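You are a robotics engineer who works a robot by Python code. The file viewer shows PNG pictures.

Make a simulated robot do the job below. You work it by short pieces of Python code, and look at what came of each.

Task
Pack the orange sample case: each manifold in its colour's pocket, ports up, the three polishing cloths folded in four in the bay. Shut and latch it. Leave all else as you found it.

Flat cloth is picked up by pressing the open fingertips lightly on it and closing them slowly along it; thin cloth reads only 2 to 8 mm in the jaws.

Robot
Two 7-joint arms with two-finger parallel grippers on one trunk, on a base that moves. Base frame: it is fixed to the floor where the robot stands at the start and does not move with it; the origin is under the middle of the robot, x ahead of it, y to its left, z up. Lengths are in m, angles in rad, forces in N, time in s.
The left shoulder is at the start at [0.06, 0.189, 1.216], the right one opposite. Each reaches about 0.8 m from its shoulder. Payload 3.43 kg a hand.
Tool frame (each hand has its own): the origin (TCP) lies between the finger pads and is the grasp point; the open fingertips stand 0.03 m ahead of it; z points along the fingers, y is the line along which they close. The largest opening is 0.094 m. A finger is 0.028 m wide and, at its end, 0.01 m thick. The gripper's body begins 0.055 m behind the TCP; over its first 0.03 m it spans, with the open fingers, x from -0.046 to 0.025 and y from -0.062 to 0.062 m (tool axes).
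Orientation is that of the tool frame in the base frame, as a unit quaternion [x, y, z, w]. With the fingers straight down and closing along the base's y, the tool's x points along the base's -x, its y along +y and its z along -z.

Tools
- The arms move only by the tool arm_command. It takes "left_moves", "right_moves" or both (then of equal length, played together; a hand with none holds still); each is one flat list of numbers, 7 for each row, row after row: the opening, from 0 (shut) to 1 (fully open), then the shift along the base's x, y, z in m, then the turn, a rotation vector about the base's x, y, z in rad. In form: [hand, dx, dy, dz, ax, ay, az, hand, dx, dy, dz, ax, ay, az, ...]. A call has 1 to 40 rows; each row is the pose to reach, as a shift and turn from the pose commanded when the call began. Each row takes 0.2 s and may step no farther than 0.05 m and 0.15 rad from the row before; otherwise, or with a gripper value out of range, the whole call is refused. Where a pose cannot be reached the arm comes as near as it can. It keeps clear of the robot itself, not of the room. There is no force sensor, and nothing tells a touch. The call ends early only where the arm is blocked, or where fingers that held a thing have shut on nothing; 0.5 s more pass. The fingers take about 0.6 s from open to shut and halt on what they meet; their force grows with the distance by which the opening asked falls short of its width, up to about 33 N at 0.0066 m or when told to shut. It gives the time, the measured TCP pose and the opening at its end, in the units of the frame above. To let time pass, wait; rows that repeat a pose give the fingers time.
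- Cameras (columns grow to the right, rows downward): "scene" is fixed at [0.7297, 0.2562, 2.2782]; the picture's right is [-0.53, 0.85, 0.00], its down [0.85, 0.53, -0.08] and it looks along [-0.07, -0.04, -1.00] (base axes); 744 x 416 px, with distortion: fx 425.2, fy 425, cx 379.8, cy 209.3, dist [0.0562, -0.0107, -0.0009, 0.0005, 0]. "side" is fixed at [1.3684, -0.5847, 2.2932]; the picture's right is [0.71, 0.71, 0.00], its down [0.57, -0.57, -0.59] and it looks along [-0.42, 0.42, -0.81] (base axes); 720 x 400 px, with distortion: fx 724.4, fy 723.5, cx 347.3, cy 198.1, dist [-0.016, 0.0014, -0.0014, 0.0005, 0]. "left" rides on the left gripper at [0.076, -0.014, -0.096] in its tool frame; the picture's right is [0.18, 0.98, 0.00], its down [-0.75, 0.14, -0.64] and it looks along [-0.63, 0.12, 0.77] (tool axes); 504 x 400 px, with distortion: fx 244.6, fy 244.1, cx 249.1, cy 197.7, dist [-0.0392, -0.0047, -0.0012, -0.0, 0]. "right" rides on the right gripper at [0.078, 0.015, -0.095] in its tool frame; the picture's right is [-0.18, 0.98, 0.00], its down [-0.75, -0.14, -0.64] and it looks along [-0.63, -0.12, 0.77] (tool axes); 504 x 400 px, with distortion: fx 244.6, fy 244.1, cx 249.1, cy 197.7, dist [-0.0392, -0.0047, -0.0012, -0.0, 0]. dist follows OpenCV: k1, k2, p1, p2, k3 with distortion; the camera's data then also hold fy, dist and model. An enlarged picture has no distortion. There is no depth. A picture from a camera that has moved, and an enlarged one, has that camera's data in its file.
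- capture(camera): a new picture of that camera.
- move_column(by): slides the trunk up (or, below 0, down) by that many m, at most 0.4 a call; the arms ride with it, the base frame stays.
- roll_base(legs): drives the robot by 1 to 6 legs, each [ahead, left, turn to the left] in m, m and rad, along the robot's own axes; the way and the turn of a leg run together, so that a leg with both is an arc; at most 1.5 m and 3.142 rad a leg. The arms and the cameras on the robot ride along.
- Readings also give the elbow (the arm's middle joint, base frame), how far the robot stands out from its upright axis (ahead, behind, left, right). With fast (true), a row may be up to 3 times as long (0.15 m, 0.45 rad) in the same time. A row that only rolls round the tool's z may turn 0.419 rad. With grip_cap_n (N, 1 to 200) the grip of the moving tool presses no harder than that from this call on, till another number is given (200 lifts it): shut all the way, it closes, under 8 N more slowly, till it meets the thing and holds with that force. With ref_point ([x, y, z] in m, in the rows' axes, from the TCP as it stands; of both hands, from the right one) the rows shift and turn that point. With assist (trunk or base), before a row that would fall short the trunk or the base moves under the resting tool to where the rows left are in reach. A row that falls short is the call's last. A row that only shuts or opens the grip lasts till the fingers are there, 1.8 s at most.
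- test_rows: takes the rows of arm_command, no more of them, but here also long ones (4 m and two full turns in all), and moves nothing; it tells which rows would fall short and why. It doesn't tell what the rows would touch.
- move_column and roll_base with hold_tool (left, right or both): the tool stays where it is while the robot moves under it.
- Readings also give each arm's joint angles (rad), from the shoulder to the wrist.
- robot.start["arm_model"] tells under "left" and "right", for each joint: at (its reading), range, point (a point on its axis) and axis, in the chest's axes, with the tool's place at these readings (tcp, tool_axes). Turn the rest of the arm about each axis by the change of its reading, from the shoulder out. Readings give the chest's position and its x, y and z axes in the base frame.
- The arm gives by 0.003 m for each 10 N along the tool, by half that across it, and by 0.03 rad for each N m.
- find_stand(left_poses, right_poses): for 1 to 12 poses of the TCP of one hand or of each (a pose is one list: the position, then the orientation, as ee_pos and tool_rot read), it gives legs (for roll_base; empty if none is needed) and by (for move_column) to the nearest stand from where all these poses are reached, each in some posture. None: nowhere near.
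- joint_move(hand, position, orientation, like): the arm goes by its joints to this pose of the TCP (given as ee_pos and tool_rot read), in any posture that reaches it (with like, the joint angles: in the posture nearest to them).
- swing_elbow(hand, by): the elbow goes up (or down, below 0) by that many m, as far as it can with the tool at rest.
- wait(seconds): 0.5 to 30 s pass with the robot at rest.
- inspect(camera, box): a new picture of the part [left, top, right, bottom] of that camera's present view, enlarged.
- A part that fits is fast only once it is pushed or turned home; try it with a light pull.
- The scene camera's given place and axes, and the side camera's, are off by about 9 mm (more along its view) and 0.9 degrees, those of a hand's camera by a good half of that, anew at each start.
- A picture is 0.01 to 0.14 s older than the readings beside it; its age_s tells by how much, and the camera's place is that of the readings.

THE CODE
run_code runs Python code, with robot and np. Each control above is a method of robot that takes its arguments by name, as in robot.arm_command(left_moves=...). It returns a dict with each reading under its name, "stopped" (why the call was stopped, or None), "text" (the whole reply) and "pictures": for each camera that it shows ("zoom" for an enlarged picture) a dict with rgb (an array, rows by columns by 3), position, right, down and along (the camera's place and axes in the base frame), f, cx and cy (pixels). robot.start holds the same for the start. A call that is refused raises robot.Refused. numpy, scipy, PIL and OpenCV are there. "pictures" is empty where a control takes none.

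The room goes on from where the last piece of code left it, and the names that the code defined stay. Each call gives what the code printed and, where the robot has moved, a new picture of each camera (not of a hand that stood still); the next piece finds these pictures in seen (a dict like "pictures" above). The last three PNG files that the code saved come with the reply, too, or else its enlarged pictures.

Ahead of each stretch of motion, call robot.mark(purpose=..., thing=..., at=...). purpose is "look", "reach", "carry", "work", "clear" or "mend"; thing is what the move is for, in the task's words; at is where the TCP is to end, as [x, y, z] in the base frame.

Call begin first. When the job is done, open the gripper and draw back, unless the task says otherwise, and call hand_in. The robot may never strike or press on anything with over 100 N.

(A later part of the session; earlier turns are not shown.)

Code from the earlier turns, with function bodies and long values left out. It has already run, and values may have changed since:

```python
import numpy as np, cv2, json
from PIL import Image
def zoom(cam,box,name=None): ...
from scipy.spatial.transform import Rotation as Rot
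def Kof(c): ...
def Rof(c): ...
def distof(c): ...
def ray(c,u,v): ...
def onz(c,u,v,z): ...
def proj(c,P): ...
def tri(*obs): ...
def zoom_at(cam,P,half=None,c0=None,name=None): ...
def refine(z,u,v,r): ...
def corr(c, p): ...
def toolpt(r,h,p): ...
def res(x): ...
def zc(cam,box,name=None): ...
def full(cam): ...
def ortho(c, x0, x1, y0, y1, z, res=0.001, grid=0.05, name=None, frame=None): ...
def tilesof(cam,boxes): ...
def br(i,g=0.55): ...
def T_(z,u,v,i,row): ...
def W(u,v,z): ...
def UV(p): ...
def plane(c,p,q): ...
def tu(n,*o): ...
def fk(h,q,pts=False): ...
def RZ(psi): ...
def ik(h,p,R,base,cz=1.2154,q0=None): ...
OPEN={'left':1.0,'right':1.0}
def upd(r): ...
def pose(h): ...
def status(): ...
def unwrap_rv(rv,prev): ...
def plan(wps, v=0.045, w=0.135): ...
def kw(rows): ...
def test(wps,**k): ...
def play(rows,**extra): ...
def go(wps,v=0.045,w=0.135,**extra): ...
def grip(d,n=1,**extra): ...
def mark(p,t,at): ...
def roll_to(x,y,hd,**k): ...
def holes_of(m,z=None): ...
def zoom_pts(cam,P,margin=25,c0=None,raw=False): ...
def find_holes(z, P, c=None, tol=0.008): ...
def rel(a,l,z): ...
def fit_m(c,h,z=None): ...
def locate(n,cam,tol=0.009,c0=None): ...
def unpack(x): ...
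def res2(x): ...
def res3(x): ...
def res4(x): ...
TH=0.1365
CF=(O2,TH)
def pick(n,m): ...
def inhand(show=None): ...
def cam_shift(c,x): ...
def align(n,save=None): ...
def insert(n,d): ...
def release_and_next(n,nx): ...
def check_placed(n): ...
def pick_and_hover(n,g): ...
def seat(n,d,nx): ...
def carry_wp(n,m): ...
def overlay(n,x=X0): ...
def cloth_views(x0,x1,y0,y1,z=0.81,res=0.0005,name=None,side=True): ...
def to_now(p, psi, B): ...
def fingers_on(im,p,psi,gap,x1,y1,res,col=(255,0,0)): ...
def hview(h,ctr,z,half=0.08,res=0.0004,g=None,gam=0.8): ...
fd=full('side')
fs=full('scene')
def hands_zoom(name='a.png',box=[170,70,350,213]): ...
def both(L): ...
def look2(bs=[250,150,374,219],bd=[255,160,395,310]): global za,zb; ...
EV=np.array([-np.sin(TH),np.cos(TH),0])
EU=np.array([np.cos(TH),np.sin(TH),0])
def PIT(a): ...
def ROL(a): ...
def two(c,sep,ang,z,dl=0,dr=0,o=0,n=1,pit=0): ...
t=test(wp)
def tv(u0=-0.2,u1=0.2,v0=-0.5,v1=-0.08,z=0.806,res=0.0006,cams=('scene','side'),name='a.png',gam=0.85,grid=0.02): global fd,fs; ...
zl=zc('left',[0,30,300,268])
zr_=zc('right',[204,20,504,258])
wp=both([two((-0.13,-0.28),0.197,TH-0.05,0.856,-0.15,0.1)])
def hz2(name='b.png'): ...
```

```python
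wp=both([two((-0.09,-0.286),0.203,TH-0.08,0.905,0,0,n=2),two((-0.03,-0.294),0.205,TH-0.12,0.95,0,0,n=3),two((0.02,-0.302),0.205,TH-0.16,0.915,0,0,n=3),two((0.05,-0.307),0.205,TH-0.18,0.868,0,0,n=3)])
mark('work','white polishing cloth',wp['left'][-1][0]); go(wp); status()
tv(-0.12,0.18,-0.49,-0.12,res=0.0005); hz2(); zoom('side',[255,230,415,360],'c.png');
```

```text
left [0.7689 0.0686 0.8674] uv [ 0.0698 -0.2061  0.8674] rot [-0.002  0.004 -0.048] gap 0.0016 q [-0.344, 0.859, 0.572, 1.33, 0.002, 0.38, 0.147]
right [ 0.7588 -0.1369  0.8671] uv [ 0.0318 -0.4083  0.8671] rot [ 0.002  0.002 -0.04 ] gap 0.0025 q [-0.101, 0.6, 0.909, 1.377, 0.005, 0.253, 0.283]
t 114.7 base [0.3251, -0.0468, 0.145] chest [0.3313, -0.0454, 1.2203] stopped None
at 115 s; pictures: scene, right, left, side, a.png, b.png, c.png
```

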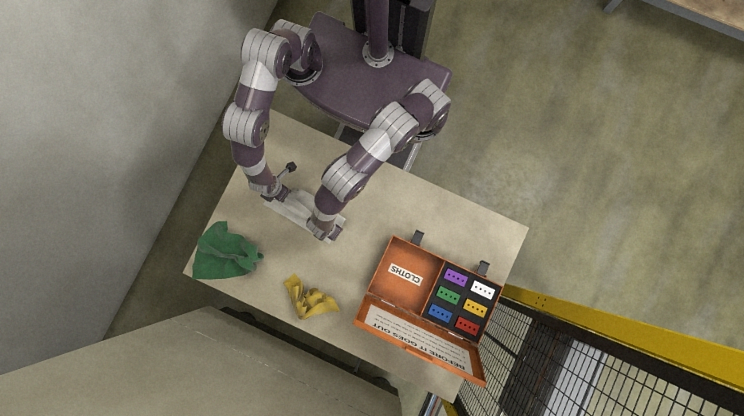

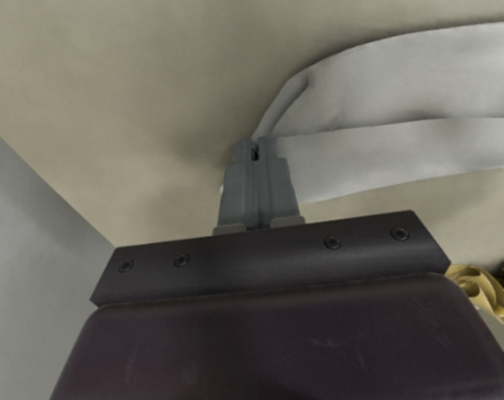

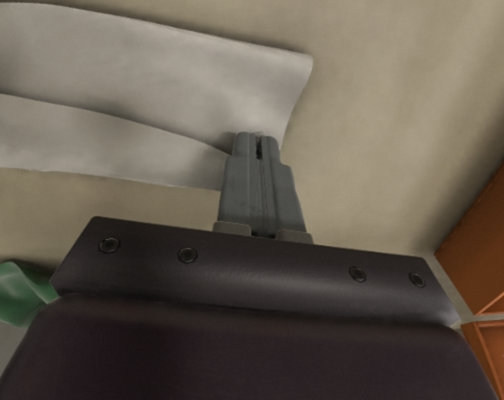

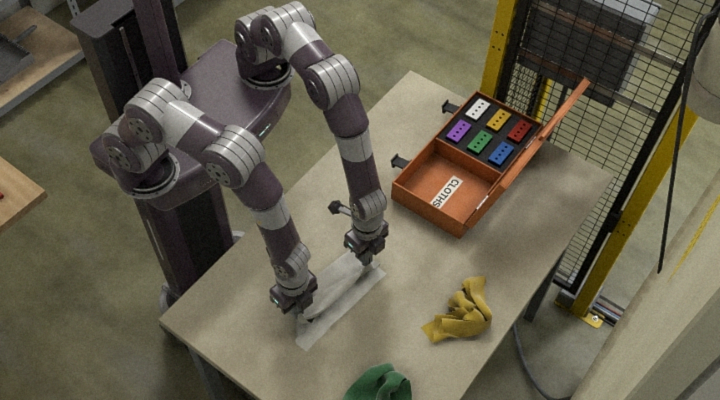

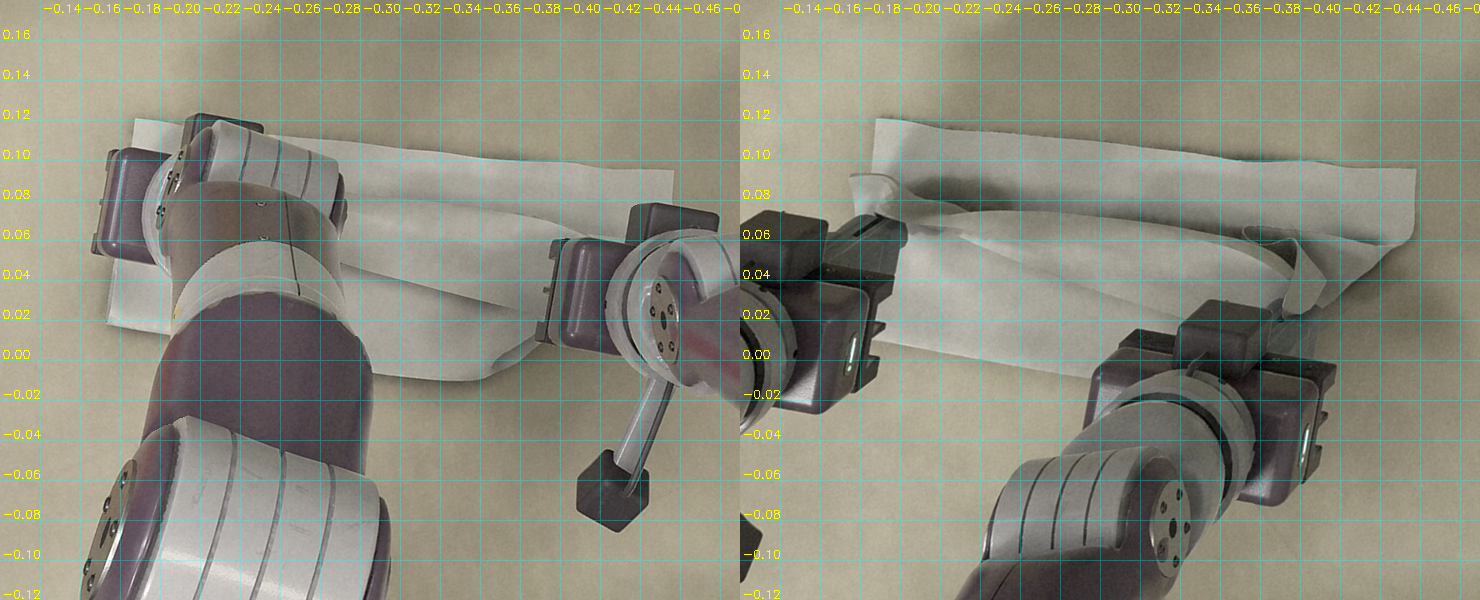

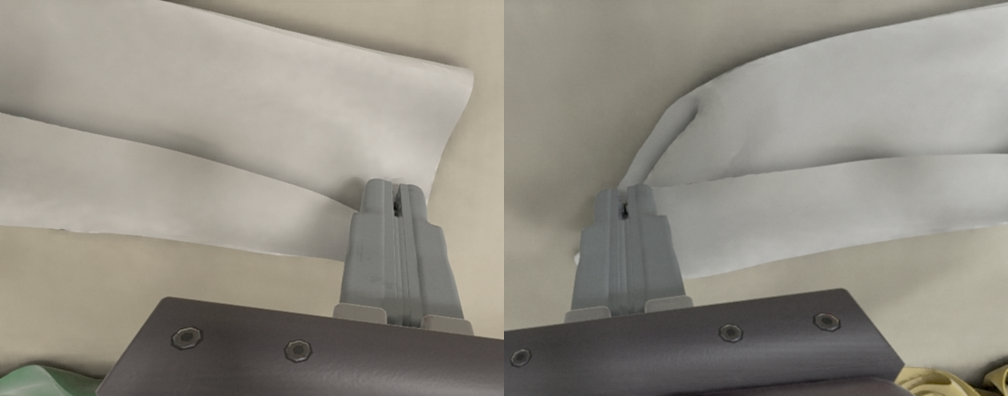

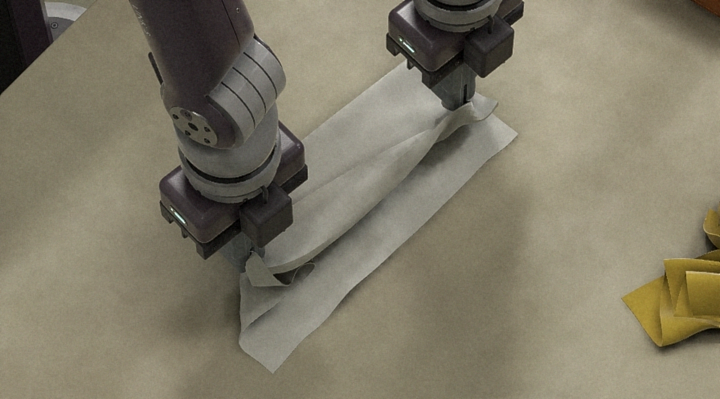

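```python
wp=both([two((0.02,-0.302),0.205,TH-0.15,0.92,0,0),two((-0.035,-0.294),0.205,TH-0.11,0.945,0,0),two((-0.10,-0.286),0.208,TH-0.07,0.89,-0.1,0.05),two((-0.135,-0.28),0.212,TH-0.04,0.845,-0.15,0.1,n=3)])
mark('mend','white polishing cloth',wp['left'][-1][0]); go(wp); status()
hz2(); zoom('side',[235,195,415,360],'c.png');
```

```text
left [0.5645 0.072  0.846 ] uv [-0.1322 -0.1749  0.846 ] rot [ 0.    -0.006 -0.052] gap 0.0016 q [-0.513, 0.274, 1.393, 1.529, 0.028, -0.063, 0.286]
right [ 0.5861 -0.1377  0.846 ] uv [-0.1394 -0.3856  0.846 ] rot [-0.004  -0.004   0.1964] gap 0.0025 q [-0.325, 0.082, 1.625, 1.473, 0.101, -0.04, 0.173]
t 117.9 base [0.3251, -0.0468, 0.145] chest [0.3286, -0.0454, 1.2203] stopped None
at 118 s; pictures: scene, right, left, side, b.png, c.png
```

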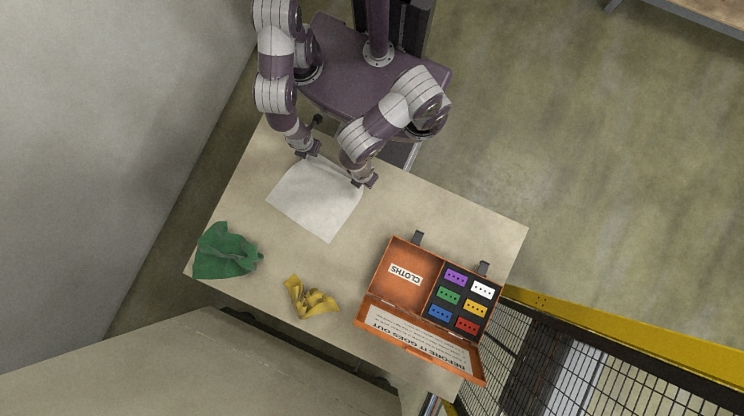

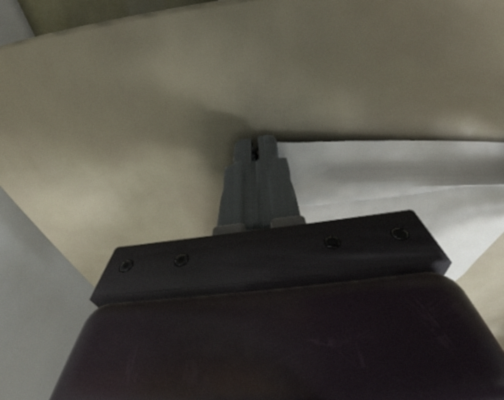

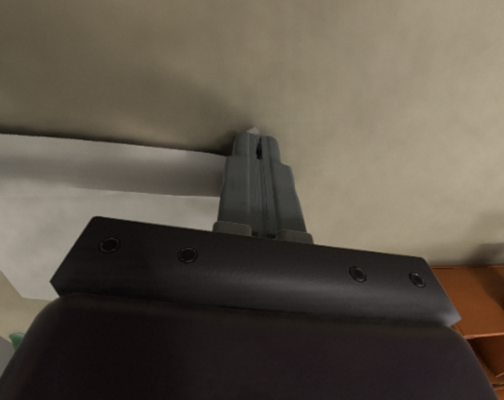

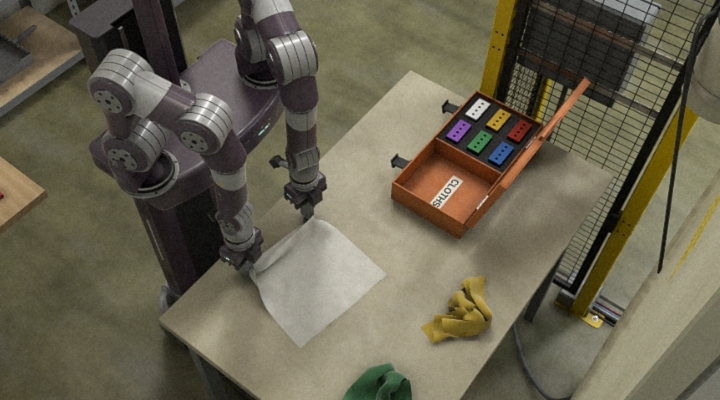

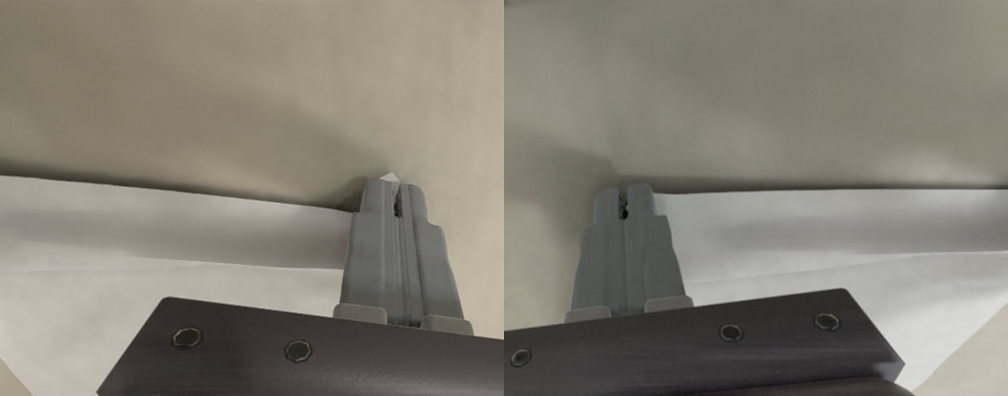

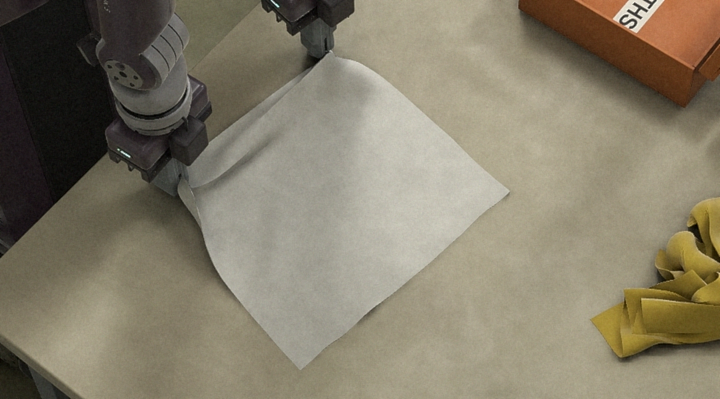

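```python
pl,Rl=pose('left'); pr,Rr=pose('right')
wp={'left':[(pl+0.008*EV,Rl,0.4,2),(pl+0.012*EV+[0,0,0.035],Rl,0.4),(W(-0.14,-0.162,0.905),RZ(TH-0.08-np.pi/2),0.3)],
    'right':[(pr-0.008*EV,Rr,0.4,2),(pr-0.012*EV+[0,0,0.035],Rr,0.4),(W(-0.155,-0.405,0.905),RZ(TH-0.08+np.pi/2),0.3)]}
t=test(wp)
w2={'left':wp['left']+[(W(-0.145,-0.162,0.834),None,None)],'right':wp['right']+[(W(-0.165,-0.405,0.834),None,None)]}; test(w2)
if 'every row is in reach' in t['text']:
    mark('clear','white polishing cloth',wp['left'][-1][0]); go(wp); status()
    tv(-0.22,0.16,-0.49,-0.10,res=0.0006)
```

```text
rows 22
right hand would fall short: row 14, 15, 16, 17, 18, 19, 20, 21, 22 (row 14: the arm would meet the robot's body; short by 0.001 m and 0.07 rad; another posture of the arm reaches the last pose; with assist the robot looks for a place from which the rows are in reach)
rows 20
every row is in reach
at 118 s; pictures: scene, side
```

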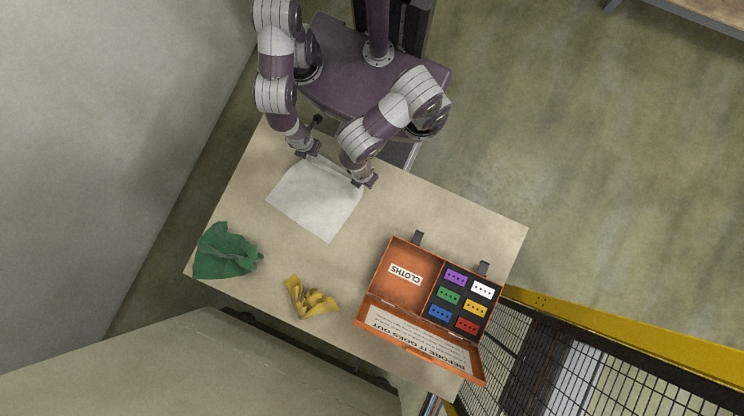

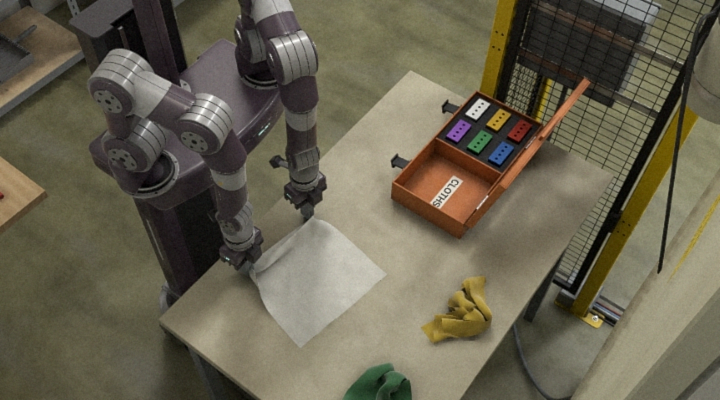

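```python
wp={'left':[(pl+0.008*EV,Rl,0.4,2),(pl+0.012*EV+0.004*EU+[0,0,0.03],Rl,0.4),(W(-0.125,-0.165,0.89),RZ(TH-0.04-np.pi/4),0.35),(W(-0.135,-0.162,0.885),RZ(TH-0.08-np.pi/2),0.3)],
    'right':[(pr-0.008*EV,Rr,0.4,2),(pr-0.012*EV+0.004*EU+[0,0,0.03],Rr,0.4),(W(-0.125,-0.40,0.89),RZ(TH+np.pi/4),0.35),(W(-0.145,-0.405,0.885),RZ(TH-0.08+np.pi/2),0.3)]}
t=test(wp)
if 'every row is in reach' in t['text']:
    mark('clear','white polishing cloth',wp['left'][-1][0]); go(wp); status()
    tv(-0.22,0.16,-0.49,-0.10,res=0.0006)
```

```text
rows 17
every row is in reach
left [0.56   0.0845 0.8848] uv [-0.135  -0.1619  0.8848] rot [ 0.0022  0.     -1.5156] gap 0.0286 q [-0.464, 0.084, 1.395, 1.66, -0.667, 0.002, -0.529]
right [ 0.5832 -0.1577  0.8846] uv [-0.145  -0.405   0.8846] rot [0.0045 0.0022 1.6245] gap 0.0285 q [-0.223, 0.084, 1.381, 1.782, -0.031, -0.101, -1.223]
t 122.2 base [0.3251, -0.0468, 0.145] chest [0.3285, -0.0457, 1.2218] stopped None
at 122 s; pictures: scene, right, left, side, a.png
```

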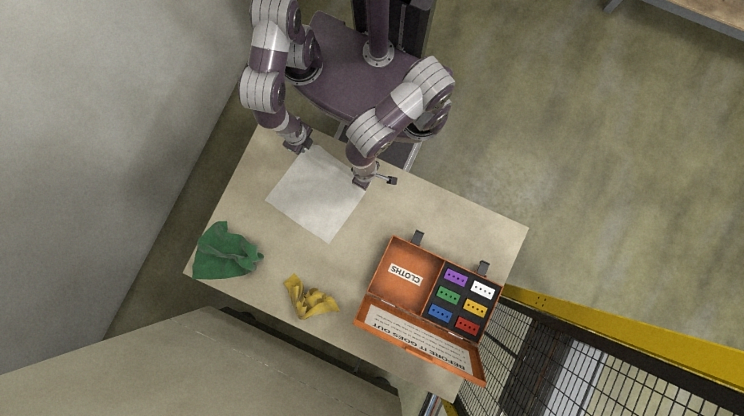

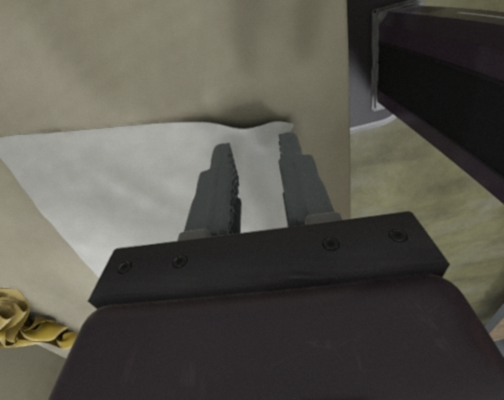

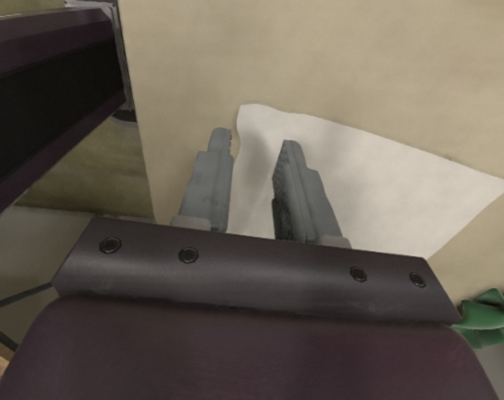

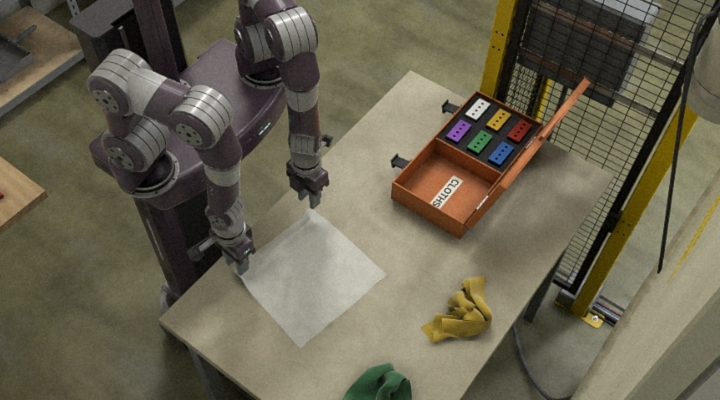

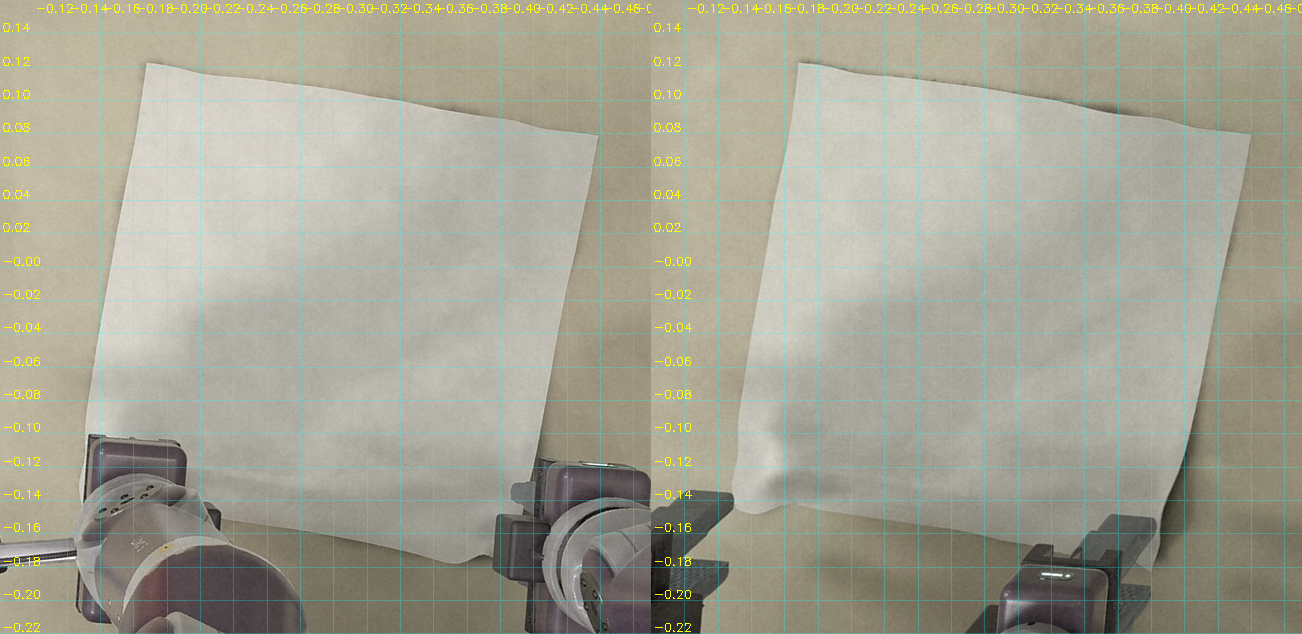

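```python
def hv(h,c,z=0.806,half=0.06,res=0.0002,g=None,gam=0.75):
    # table-frame view from a hand camera; g=(u,v,angle in table frame,gap)
    c0=full(h); P=np.array([W(c[0]+a*half,c[1]+b*half,z) for a in(-1,1) for b in(-1,1)]); cs=[c0]
    try: cs.append(zoom_pts(h,P,margin=2,c0=c0))
    except Exception as e: print(e)
    im=br(ortho(cs,c[0]-half,c[0]+half,c[1]-half,c[1]+half,z,res=res,grid=0.02,frame=CF),gam).copy()
    if g is not None: fingers_on(im,g[:2],g[2],g[3],c[0]+half,c[1]+half,res)
    n=int(2*half/res); return im[:n,:n]
ang=-0.155
gl_=(-0.131,-0.149,ang-np.pi/2,0.028); gr_=(-0.169,-0.385,ang+np.pi/2,0.028)
Image.fromarray(np.hstack([hv('left',gl_,g=gl_),hv('right',gr_,g=gr_)])).save('a.png')
wp={'left':[(W(*gl_[:2],0.85),RZ(TH+gl_[2]),0.3),(W(*gl_[:2],0.834),None,None)],'right':[(W(*gr_[:2],0.85),RZ(TH+gr_[2]),0.3),(W(*gr_[:2],0.832),None,None)]}; test(wp);
```

```text
rows 3
every row is in reach
at 122 s; pictures: scene, side, a.png
```

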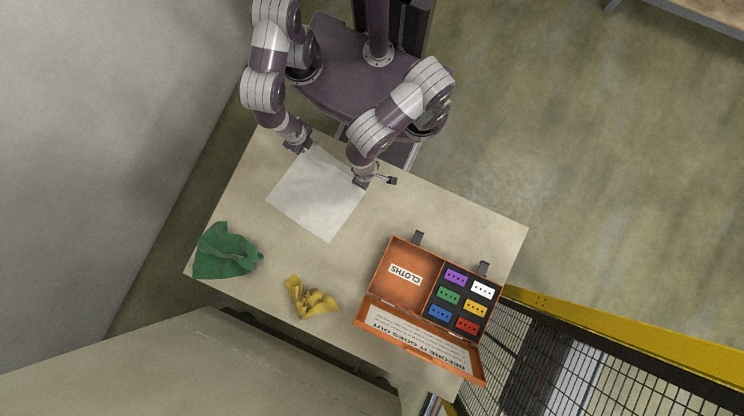

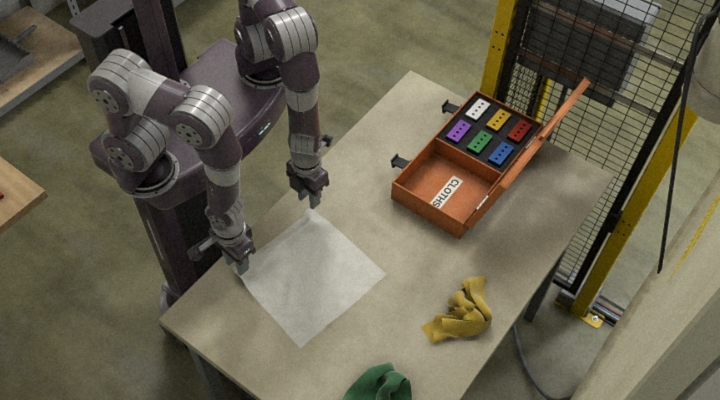

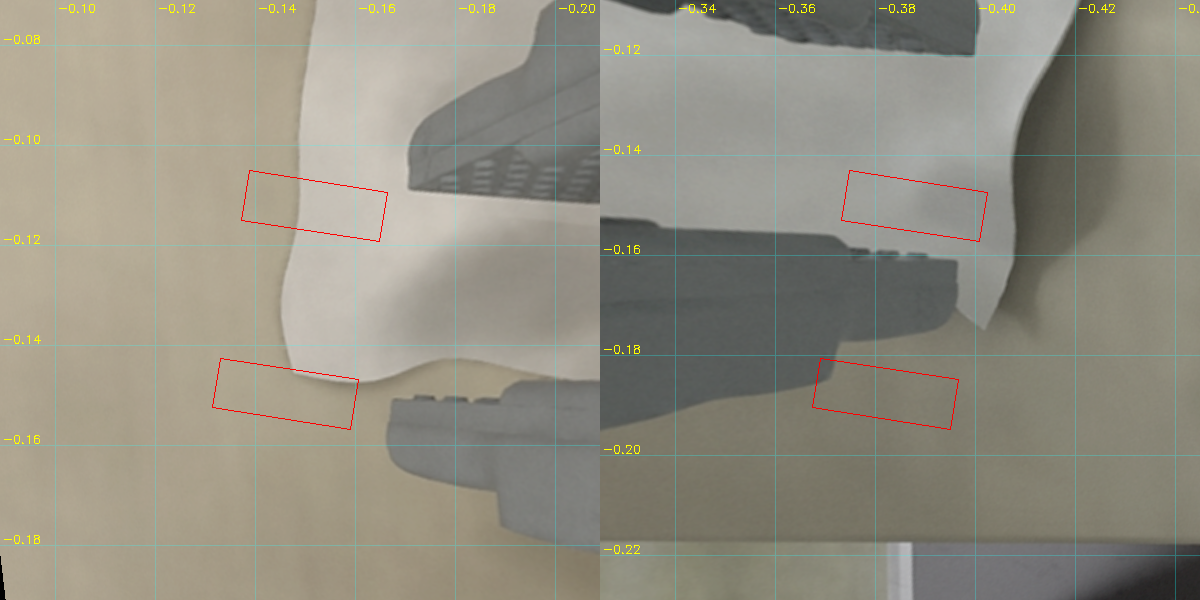

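```python
ZP={'left':0.8342,'right':0.8320}
def pinch(gs,thing,zoff={}):
    wp={h:[(W(g[0],g[1],0.848+zoff.get(h,0)),RZ(TH+g[2]),g[3]/0.094),(W(g[0],g[1],ZP[h]+zoff.get(h,0)),None,None,2)] for h,g in gs.items()}
    h0=list(gs)[0]; mark('reach',thing,wp[h0][-1][0]); r=go(wp)
    print('pressed',{h:round(r[h+'_ee_pos'][2],4) for h in gs})
    return r
def shut(hs,thing):
    mark('work',thing,pose(hs[0])[0])
    r=play({h:np.array([[OPEN[h]*f,0,0,0,0,0,0] for f in (0.68,0.36,0.0)]) for h in hs}); print('gaps',{h:r[h+'_finger_gap'] for h in hs},'z',{h:round(r[h+'_ee_pos'][2],4) for h in hs},r['time_s'])
gl_=(-0.129,-0.165,ang-np.pi/2,0.028); gr_=(-0.162,-0.392,ang+np.pi/2,0.028)
pinch({'left':gl_,'right':gr_},'white polishing cloth'); hands_zoom('a.png')
shut(['left','right'],'white polishing cloth'); hands_zoom('b.png')
```

```text
pressed {'left': 0.8342, 'right': 0.8323}
gaps {'left': 0.0, 'right': 0.0} z {'left': 0.8338, 'right': 0.8324} 129.8
at 130 s; pictures: scene, right, left, side, a.png, b.png
```

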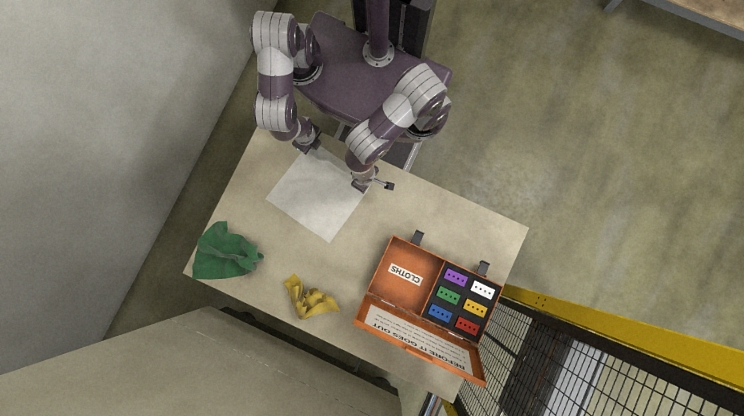

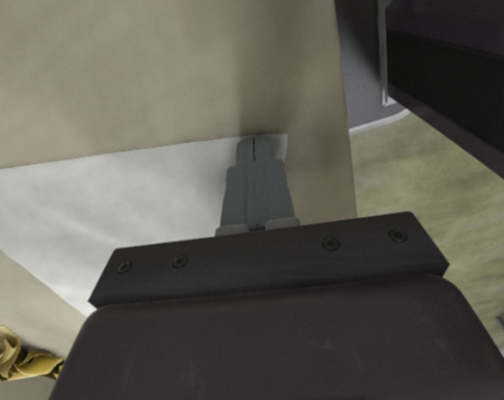

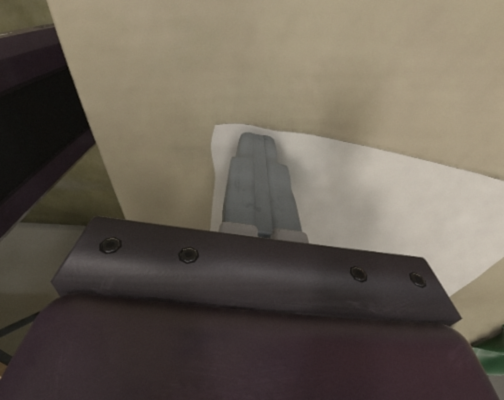

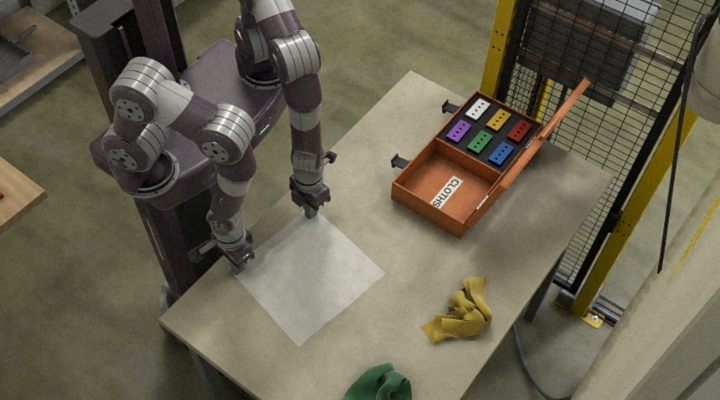

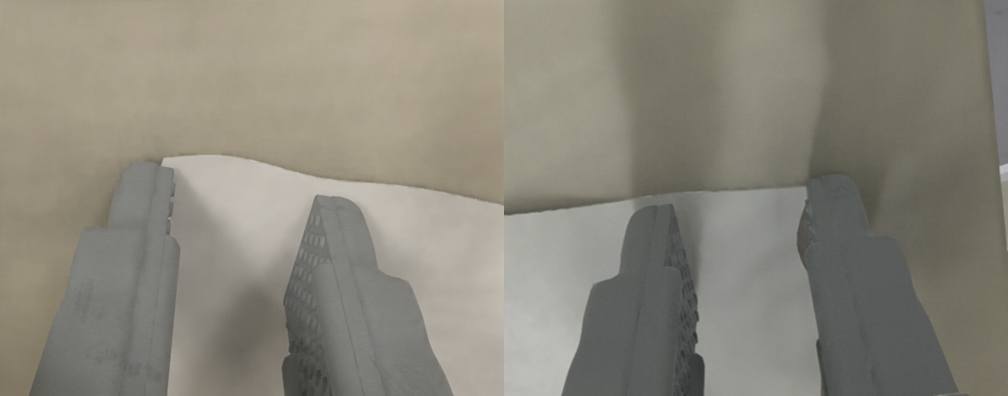

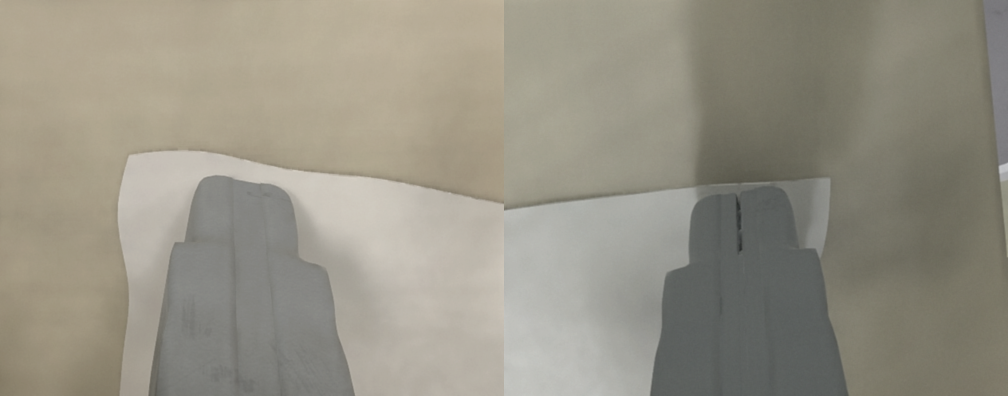

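```python
mark('mend','white polishing cloth',pose('left')[0])
dl=-0.003*EU; z0={h:pose(h)[0][2] for h in ('left','right')}
def rws(d): return np.array([[0.0,0,0,0.005,0,0,0],[0.32,*d[:2],0.007,0,0,0],[0.32,*d[:2],0.005,0,0,0],[0.32,*d[:2],0.0,0,0,0],[0.32,*d[:2],-0.004,0,0,0]])
r=play({'left':rws(dl),'right':rws(0*dl)})
print({h:(round(r[h+'_ee_pos'][2],4),round(r[h+'_ee_pos'][2]-(z0[h]-0.004),4)) for h in z0}); status(); hands_zoom('a.png')
```

```text
STOPPED stopped in row 5 (right hand): the arm was blocked; the commanded pose is now the measured one
time_s: 131.5
left_ee_pos: [0.5638, 0.0825, 0.8335]
left_tool_rot: [0.711, 0.703, -0.001, -0.001]
left_finger_gap: 0.0298
left_joint angles: [-0.468, 0.204, 1.578, 1.36, -0.698, 0.002, -0.564]
left_elbow: [0.5309, 0.093, 1.31]
right_ee_pos: [0.5638, -0.1476, 0.8324]
right_tool_rot: [-0.7, 0.714, -0.003, 0.003]
right_finger_gap: 0.03
right_joint angles: [-0.328, 0.339, 1.414, 1.653, 0.009, -0.271, -1.086]
right_elbow: [0.595, -0.1311, 1.3081]
left joints allow a turn about the tool's z of: [4.538, -6.283]
right joints allow a turn about the tool's z of: [4.014, -1.92]
trunk travel left (down, u
{'left': (0.8335, np.float64(0.0037)), 'right': (0.8324, np.float64(0.004))}
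left [0.5638 0.0825 0.8335] uv [-0.1315 -0.1644  0.8335] rot [-0.0022  0.0022 -1.5821] gap 0.0298 q [-0.468, 0.204, 1.578, 1.36, -0.698, 0.002, -0.564]
right [ 0.5638 -0.1476  0.8324] uv [-0.1628 -0.3923  0.8324] rot [-0.0066 -0.0066  1.551 ] gap 0.03 q [-0.328, 0.339, 1.414, 1.653, 0.009, -0.271, -1.086]
t 131.5 base [0.3251, -0.0468, 0.145] chest [0.3285, -0.0453, 1.2209] stopped stopped in row 5 (right hand): the arm was blocked; the commanded pose is now the measured one
at 132 s; pictures: scene, right, left, side, a.png
```

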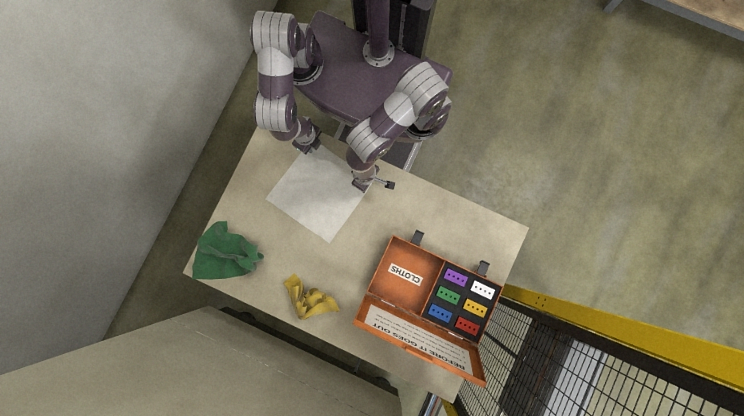

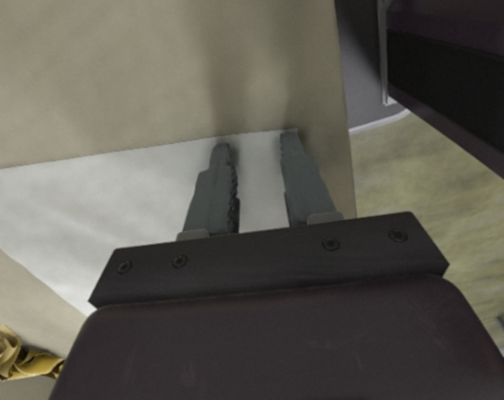

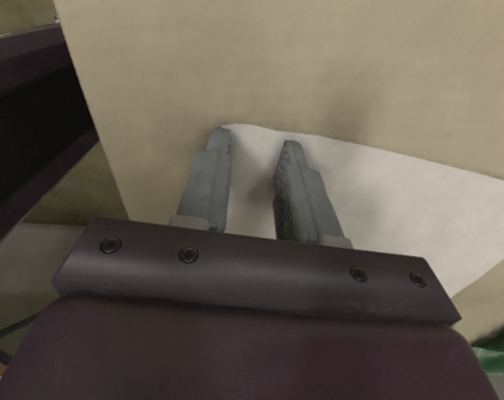

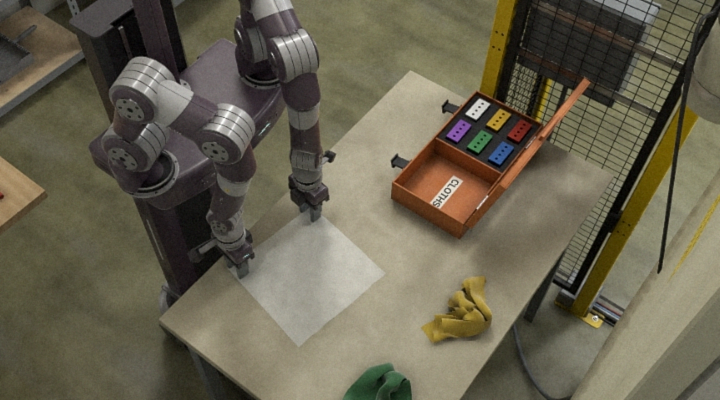

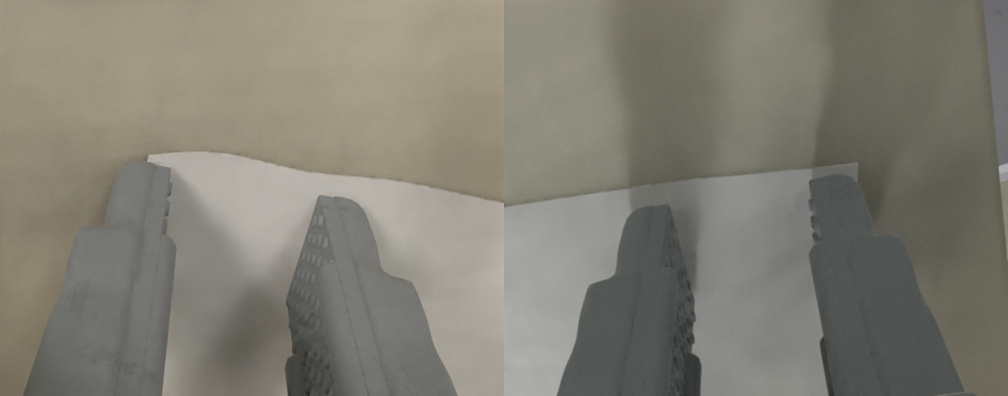

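```python
def shut(hs,thing,dz=None,fr=(0.75,0.5,0.25,0.0)):
    mark('work',thing,pose(hs[0])[0]); dz=dz or {}
    rows={h:np.array(([[OPEN[h],0,0,dz.get(h,0),0,0,0]] if dz else [])+[[OPEN[h]*f,0,0,dz.get(h,0),0,0,0] for f in fr]) for h in hs}
    r=play(rows); print('gaps',{h:r[h+'_finger_gap'] for h in hs},'z',{h:round(r[h+'_ee_pos'][2],4) for h in hs},r['time_s'])
shut(['left','right'],'white polishing cloth',{'left':-0.0025,'right':-0.0025}); hands_zoom('b.png')
```

```text
STOPPED stopped in row 3 (right hand): the arm was blocked; the commanded pose is now the measured one
time_s: 133.0
left_ee_pos: [0.5623, 0.0828, 0.8337]
left_tool_rot: [0.711, 0.703, 0.002, 0.001]
left_finger_gap: 0.0154
left_joint angles: [-0.471, 0.183, 1.606, 1.347, -0.696, 0.003, -0.562]
left_elbow: [0.527, 0.094, 1.3089]
right_ee_pos: [0.5642, -0.1475, 0.8326]
right_tool_rot: [-0.701, 0.713, -0.001, 0.003]
right_finger_gap: 0.013
right_joint angles: [-0.326, 0.34, 1.412, 1.653, 0.007, -0.269, -1.087]
right_elbow: [0.5958, -0.1309, 1.308]
left joints allow a turn about the tool's z of: [4.538, -6.283]
right joints allow a turn about the tool's z of: [4.014, -1.92]
trunk travel left (down,
gaps {'left': 0.0154, 'right': 0.013} z {'left': 0.8337, 'right': 0.8326} 133.0
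at 133 s; pictures: scene, right, left, side, b.png
```

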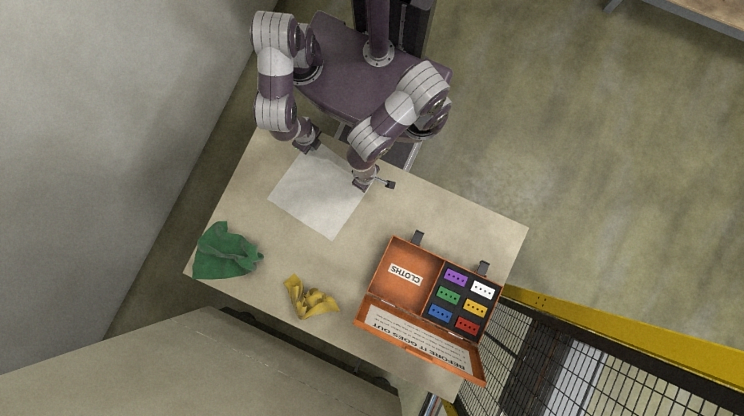

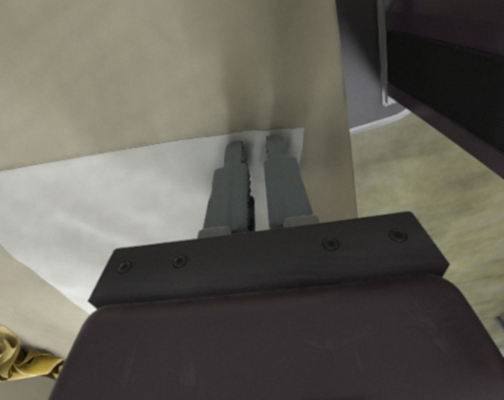

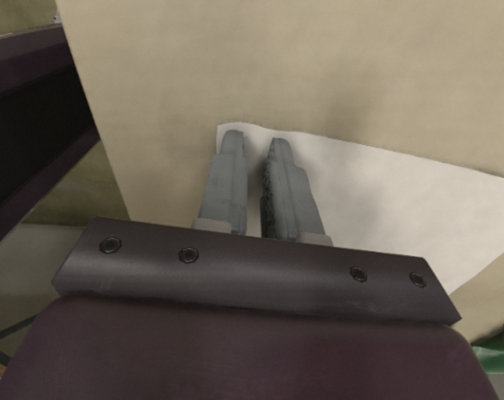

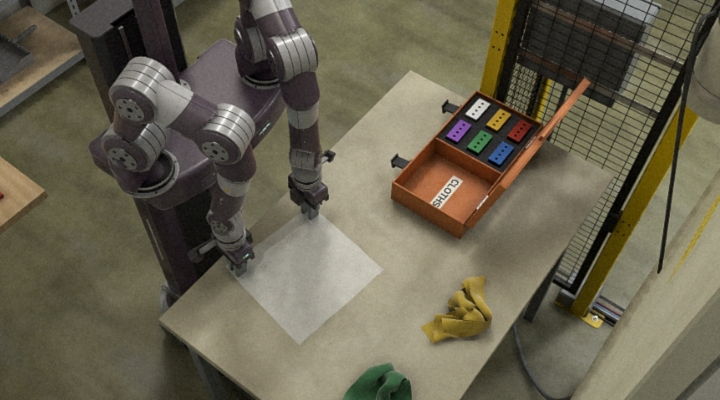

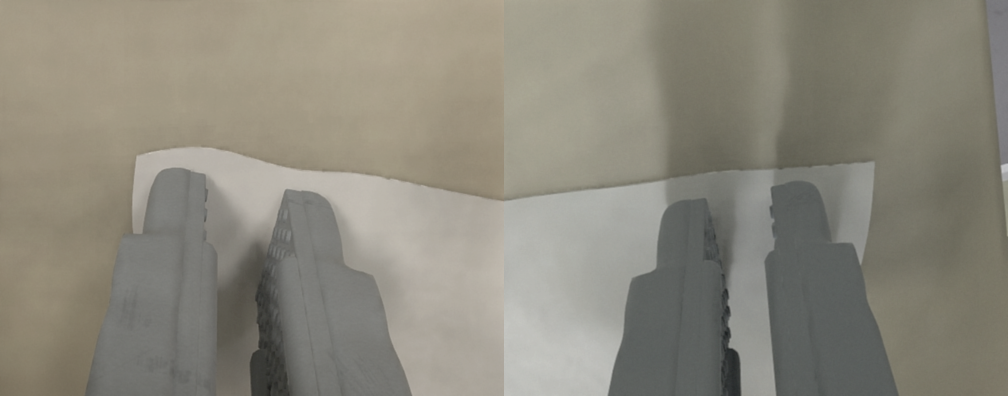

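```python
ea=np.array([np.cos(TH+ang),np.sin(TH+ang),0])
pl,_=pose('left'); pr,_=pose('right')
RL=PIT(0.025)*RZ(TH+ang-np.pi/2); RR=PIT(0.025)*RZ(TH+ang+np.pi/2)
up=np.array([0,0,1.])
wp={'left':[(pl+0.008*up,RL,0.17),(pl-0.009*ea+0.010*up,RL,0.385,2),(pl-0.009*ea+0.004*up,RL,0.385),(pl-0.009*ea-0.0018*up,RL,0.385,2)],
    'right':[(pr+0.008*up,RR,0.14),(pr-0.015*ea+0.010*up,RR,0.385,2),(pr-0.015*ea+0.004*up,RR,0.385),(pr-0.015*ea-0.0015*up,RR,0.385,2)]}
OPEN.update(left=0.165,right=0.14); t=test(wp)
if 'every row is in reach' in t['text']:
    mark('mend','white polishing cloth',wp['left'][-1][0]); go(wp); status(); hands_zoom('b.png')
```

```text
rows 6
every row is in reach
left [0.5536 0.0832 0.8334] uv [-0.1415 -0.1623  0.8334] rot [ 0.0156 -0.0089 -1.5906] gap 0.0364 q [-0.489, 0.063, 1.667, 1.391, -1.084, 0.01, -0.166]
right [ 0.5497 -0.1476  0.8315] uv [-0.1768 -0.3904  0.8315] rot [-0.0155 -0.0155  1.5538] gap 0.0358 q [-0.382, 1.045, 0.454, 2.342, 0.016, -0.719, -1.037]
t 137.2 base [0.3251, -0.0468, 0.145] chest [0.3287, -0.0454, 1.2092] stopped None
at 137 s; pictures: scene, right, left, side, b.png
```

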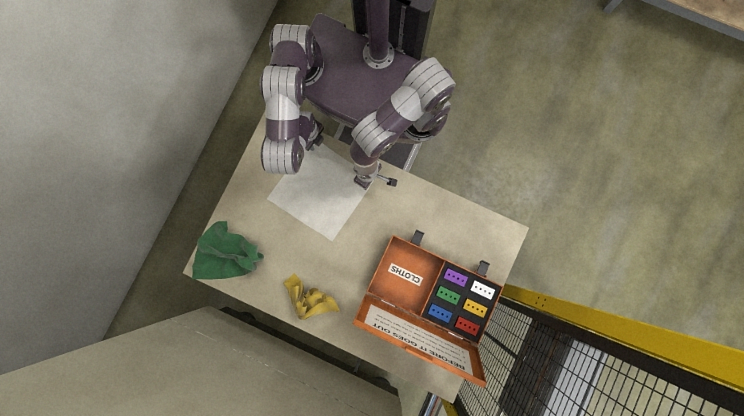

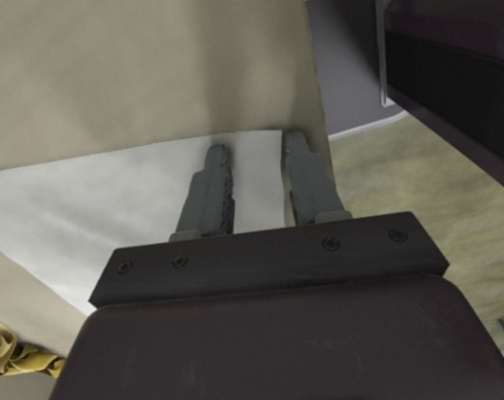

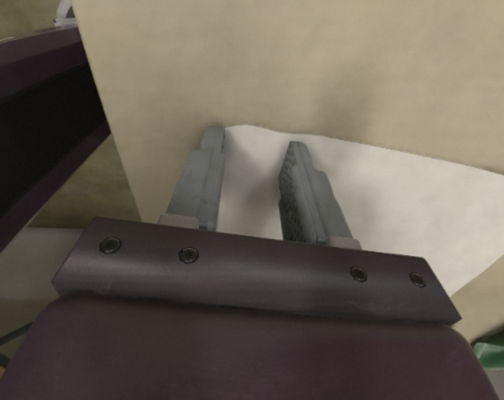

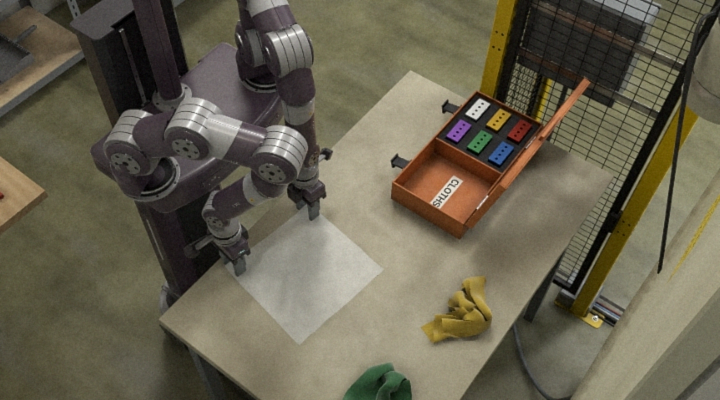

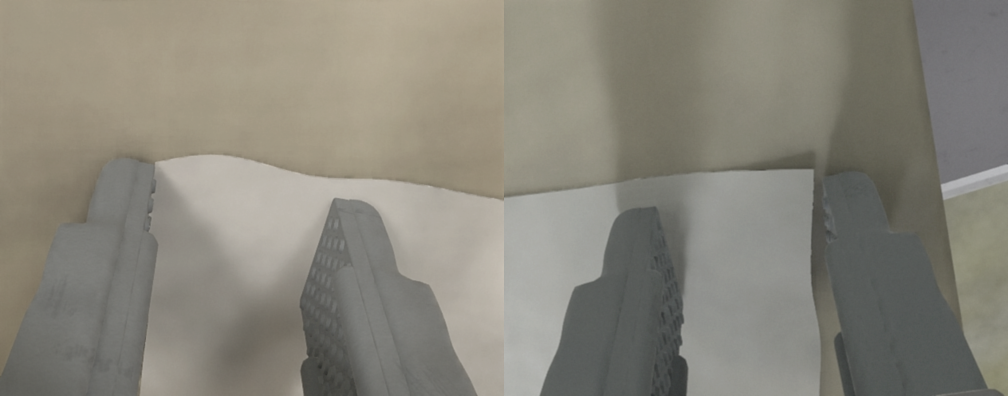

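```python
def tilt(h):
    p,R=pose(h); z=R.apply([0,0,1]); return np.array([z@EU,z@EV])
print(tilt('left'),tilt('right'))
def scoop(dirs,o0,o1,n,dz={}):
    rows={}
    for h,e in dirs.items():
        rows[h]=np.array([[o0+(o1-o0)*k/n,*(e[:2]*(o0-o1)*0.094/2*k/n),dz.get(h,0),0,0,0] for k in range(1,n+1)])
    r=play(rows); print('gaps',{h:r[h+'_finger_gap'] for h in dirs},'z',{h:round(r[h+'_ee_pos'][2],4) for h in dirs},r['time_s'])
mark('work','white polishing cloth',pose('left')[0])
scoop({'left':ea,'right':ea},0.385,0.17,5); hands_zoom('b.png'); print(tilt('left'),tilt('right'))
```

```text
[0.016  0.0019] [ 0.0196 -0.0029]
gaps {'left': 0.0149, 'right': 0.0151} z {'left': 0.8333, 'right': 0.8316} 138.8
[0.012  0.0039] [ 0.0268 -0.0025]
at 139 s; pictures: scene, right, left, side, b.png
```

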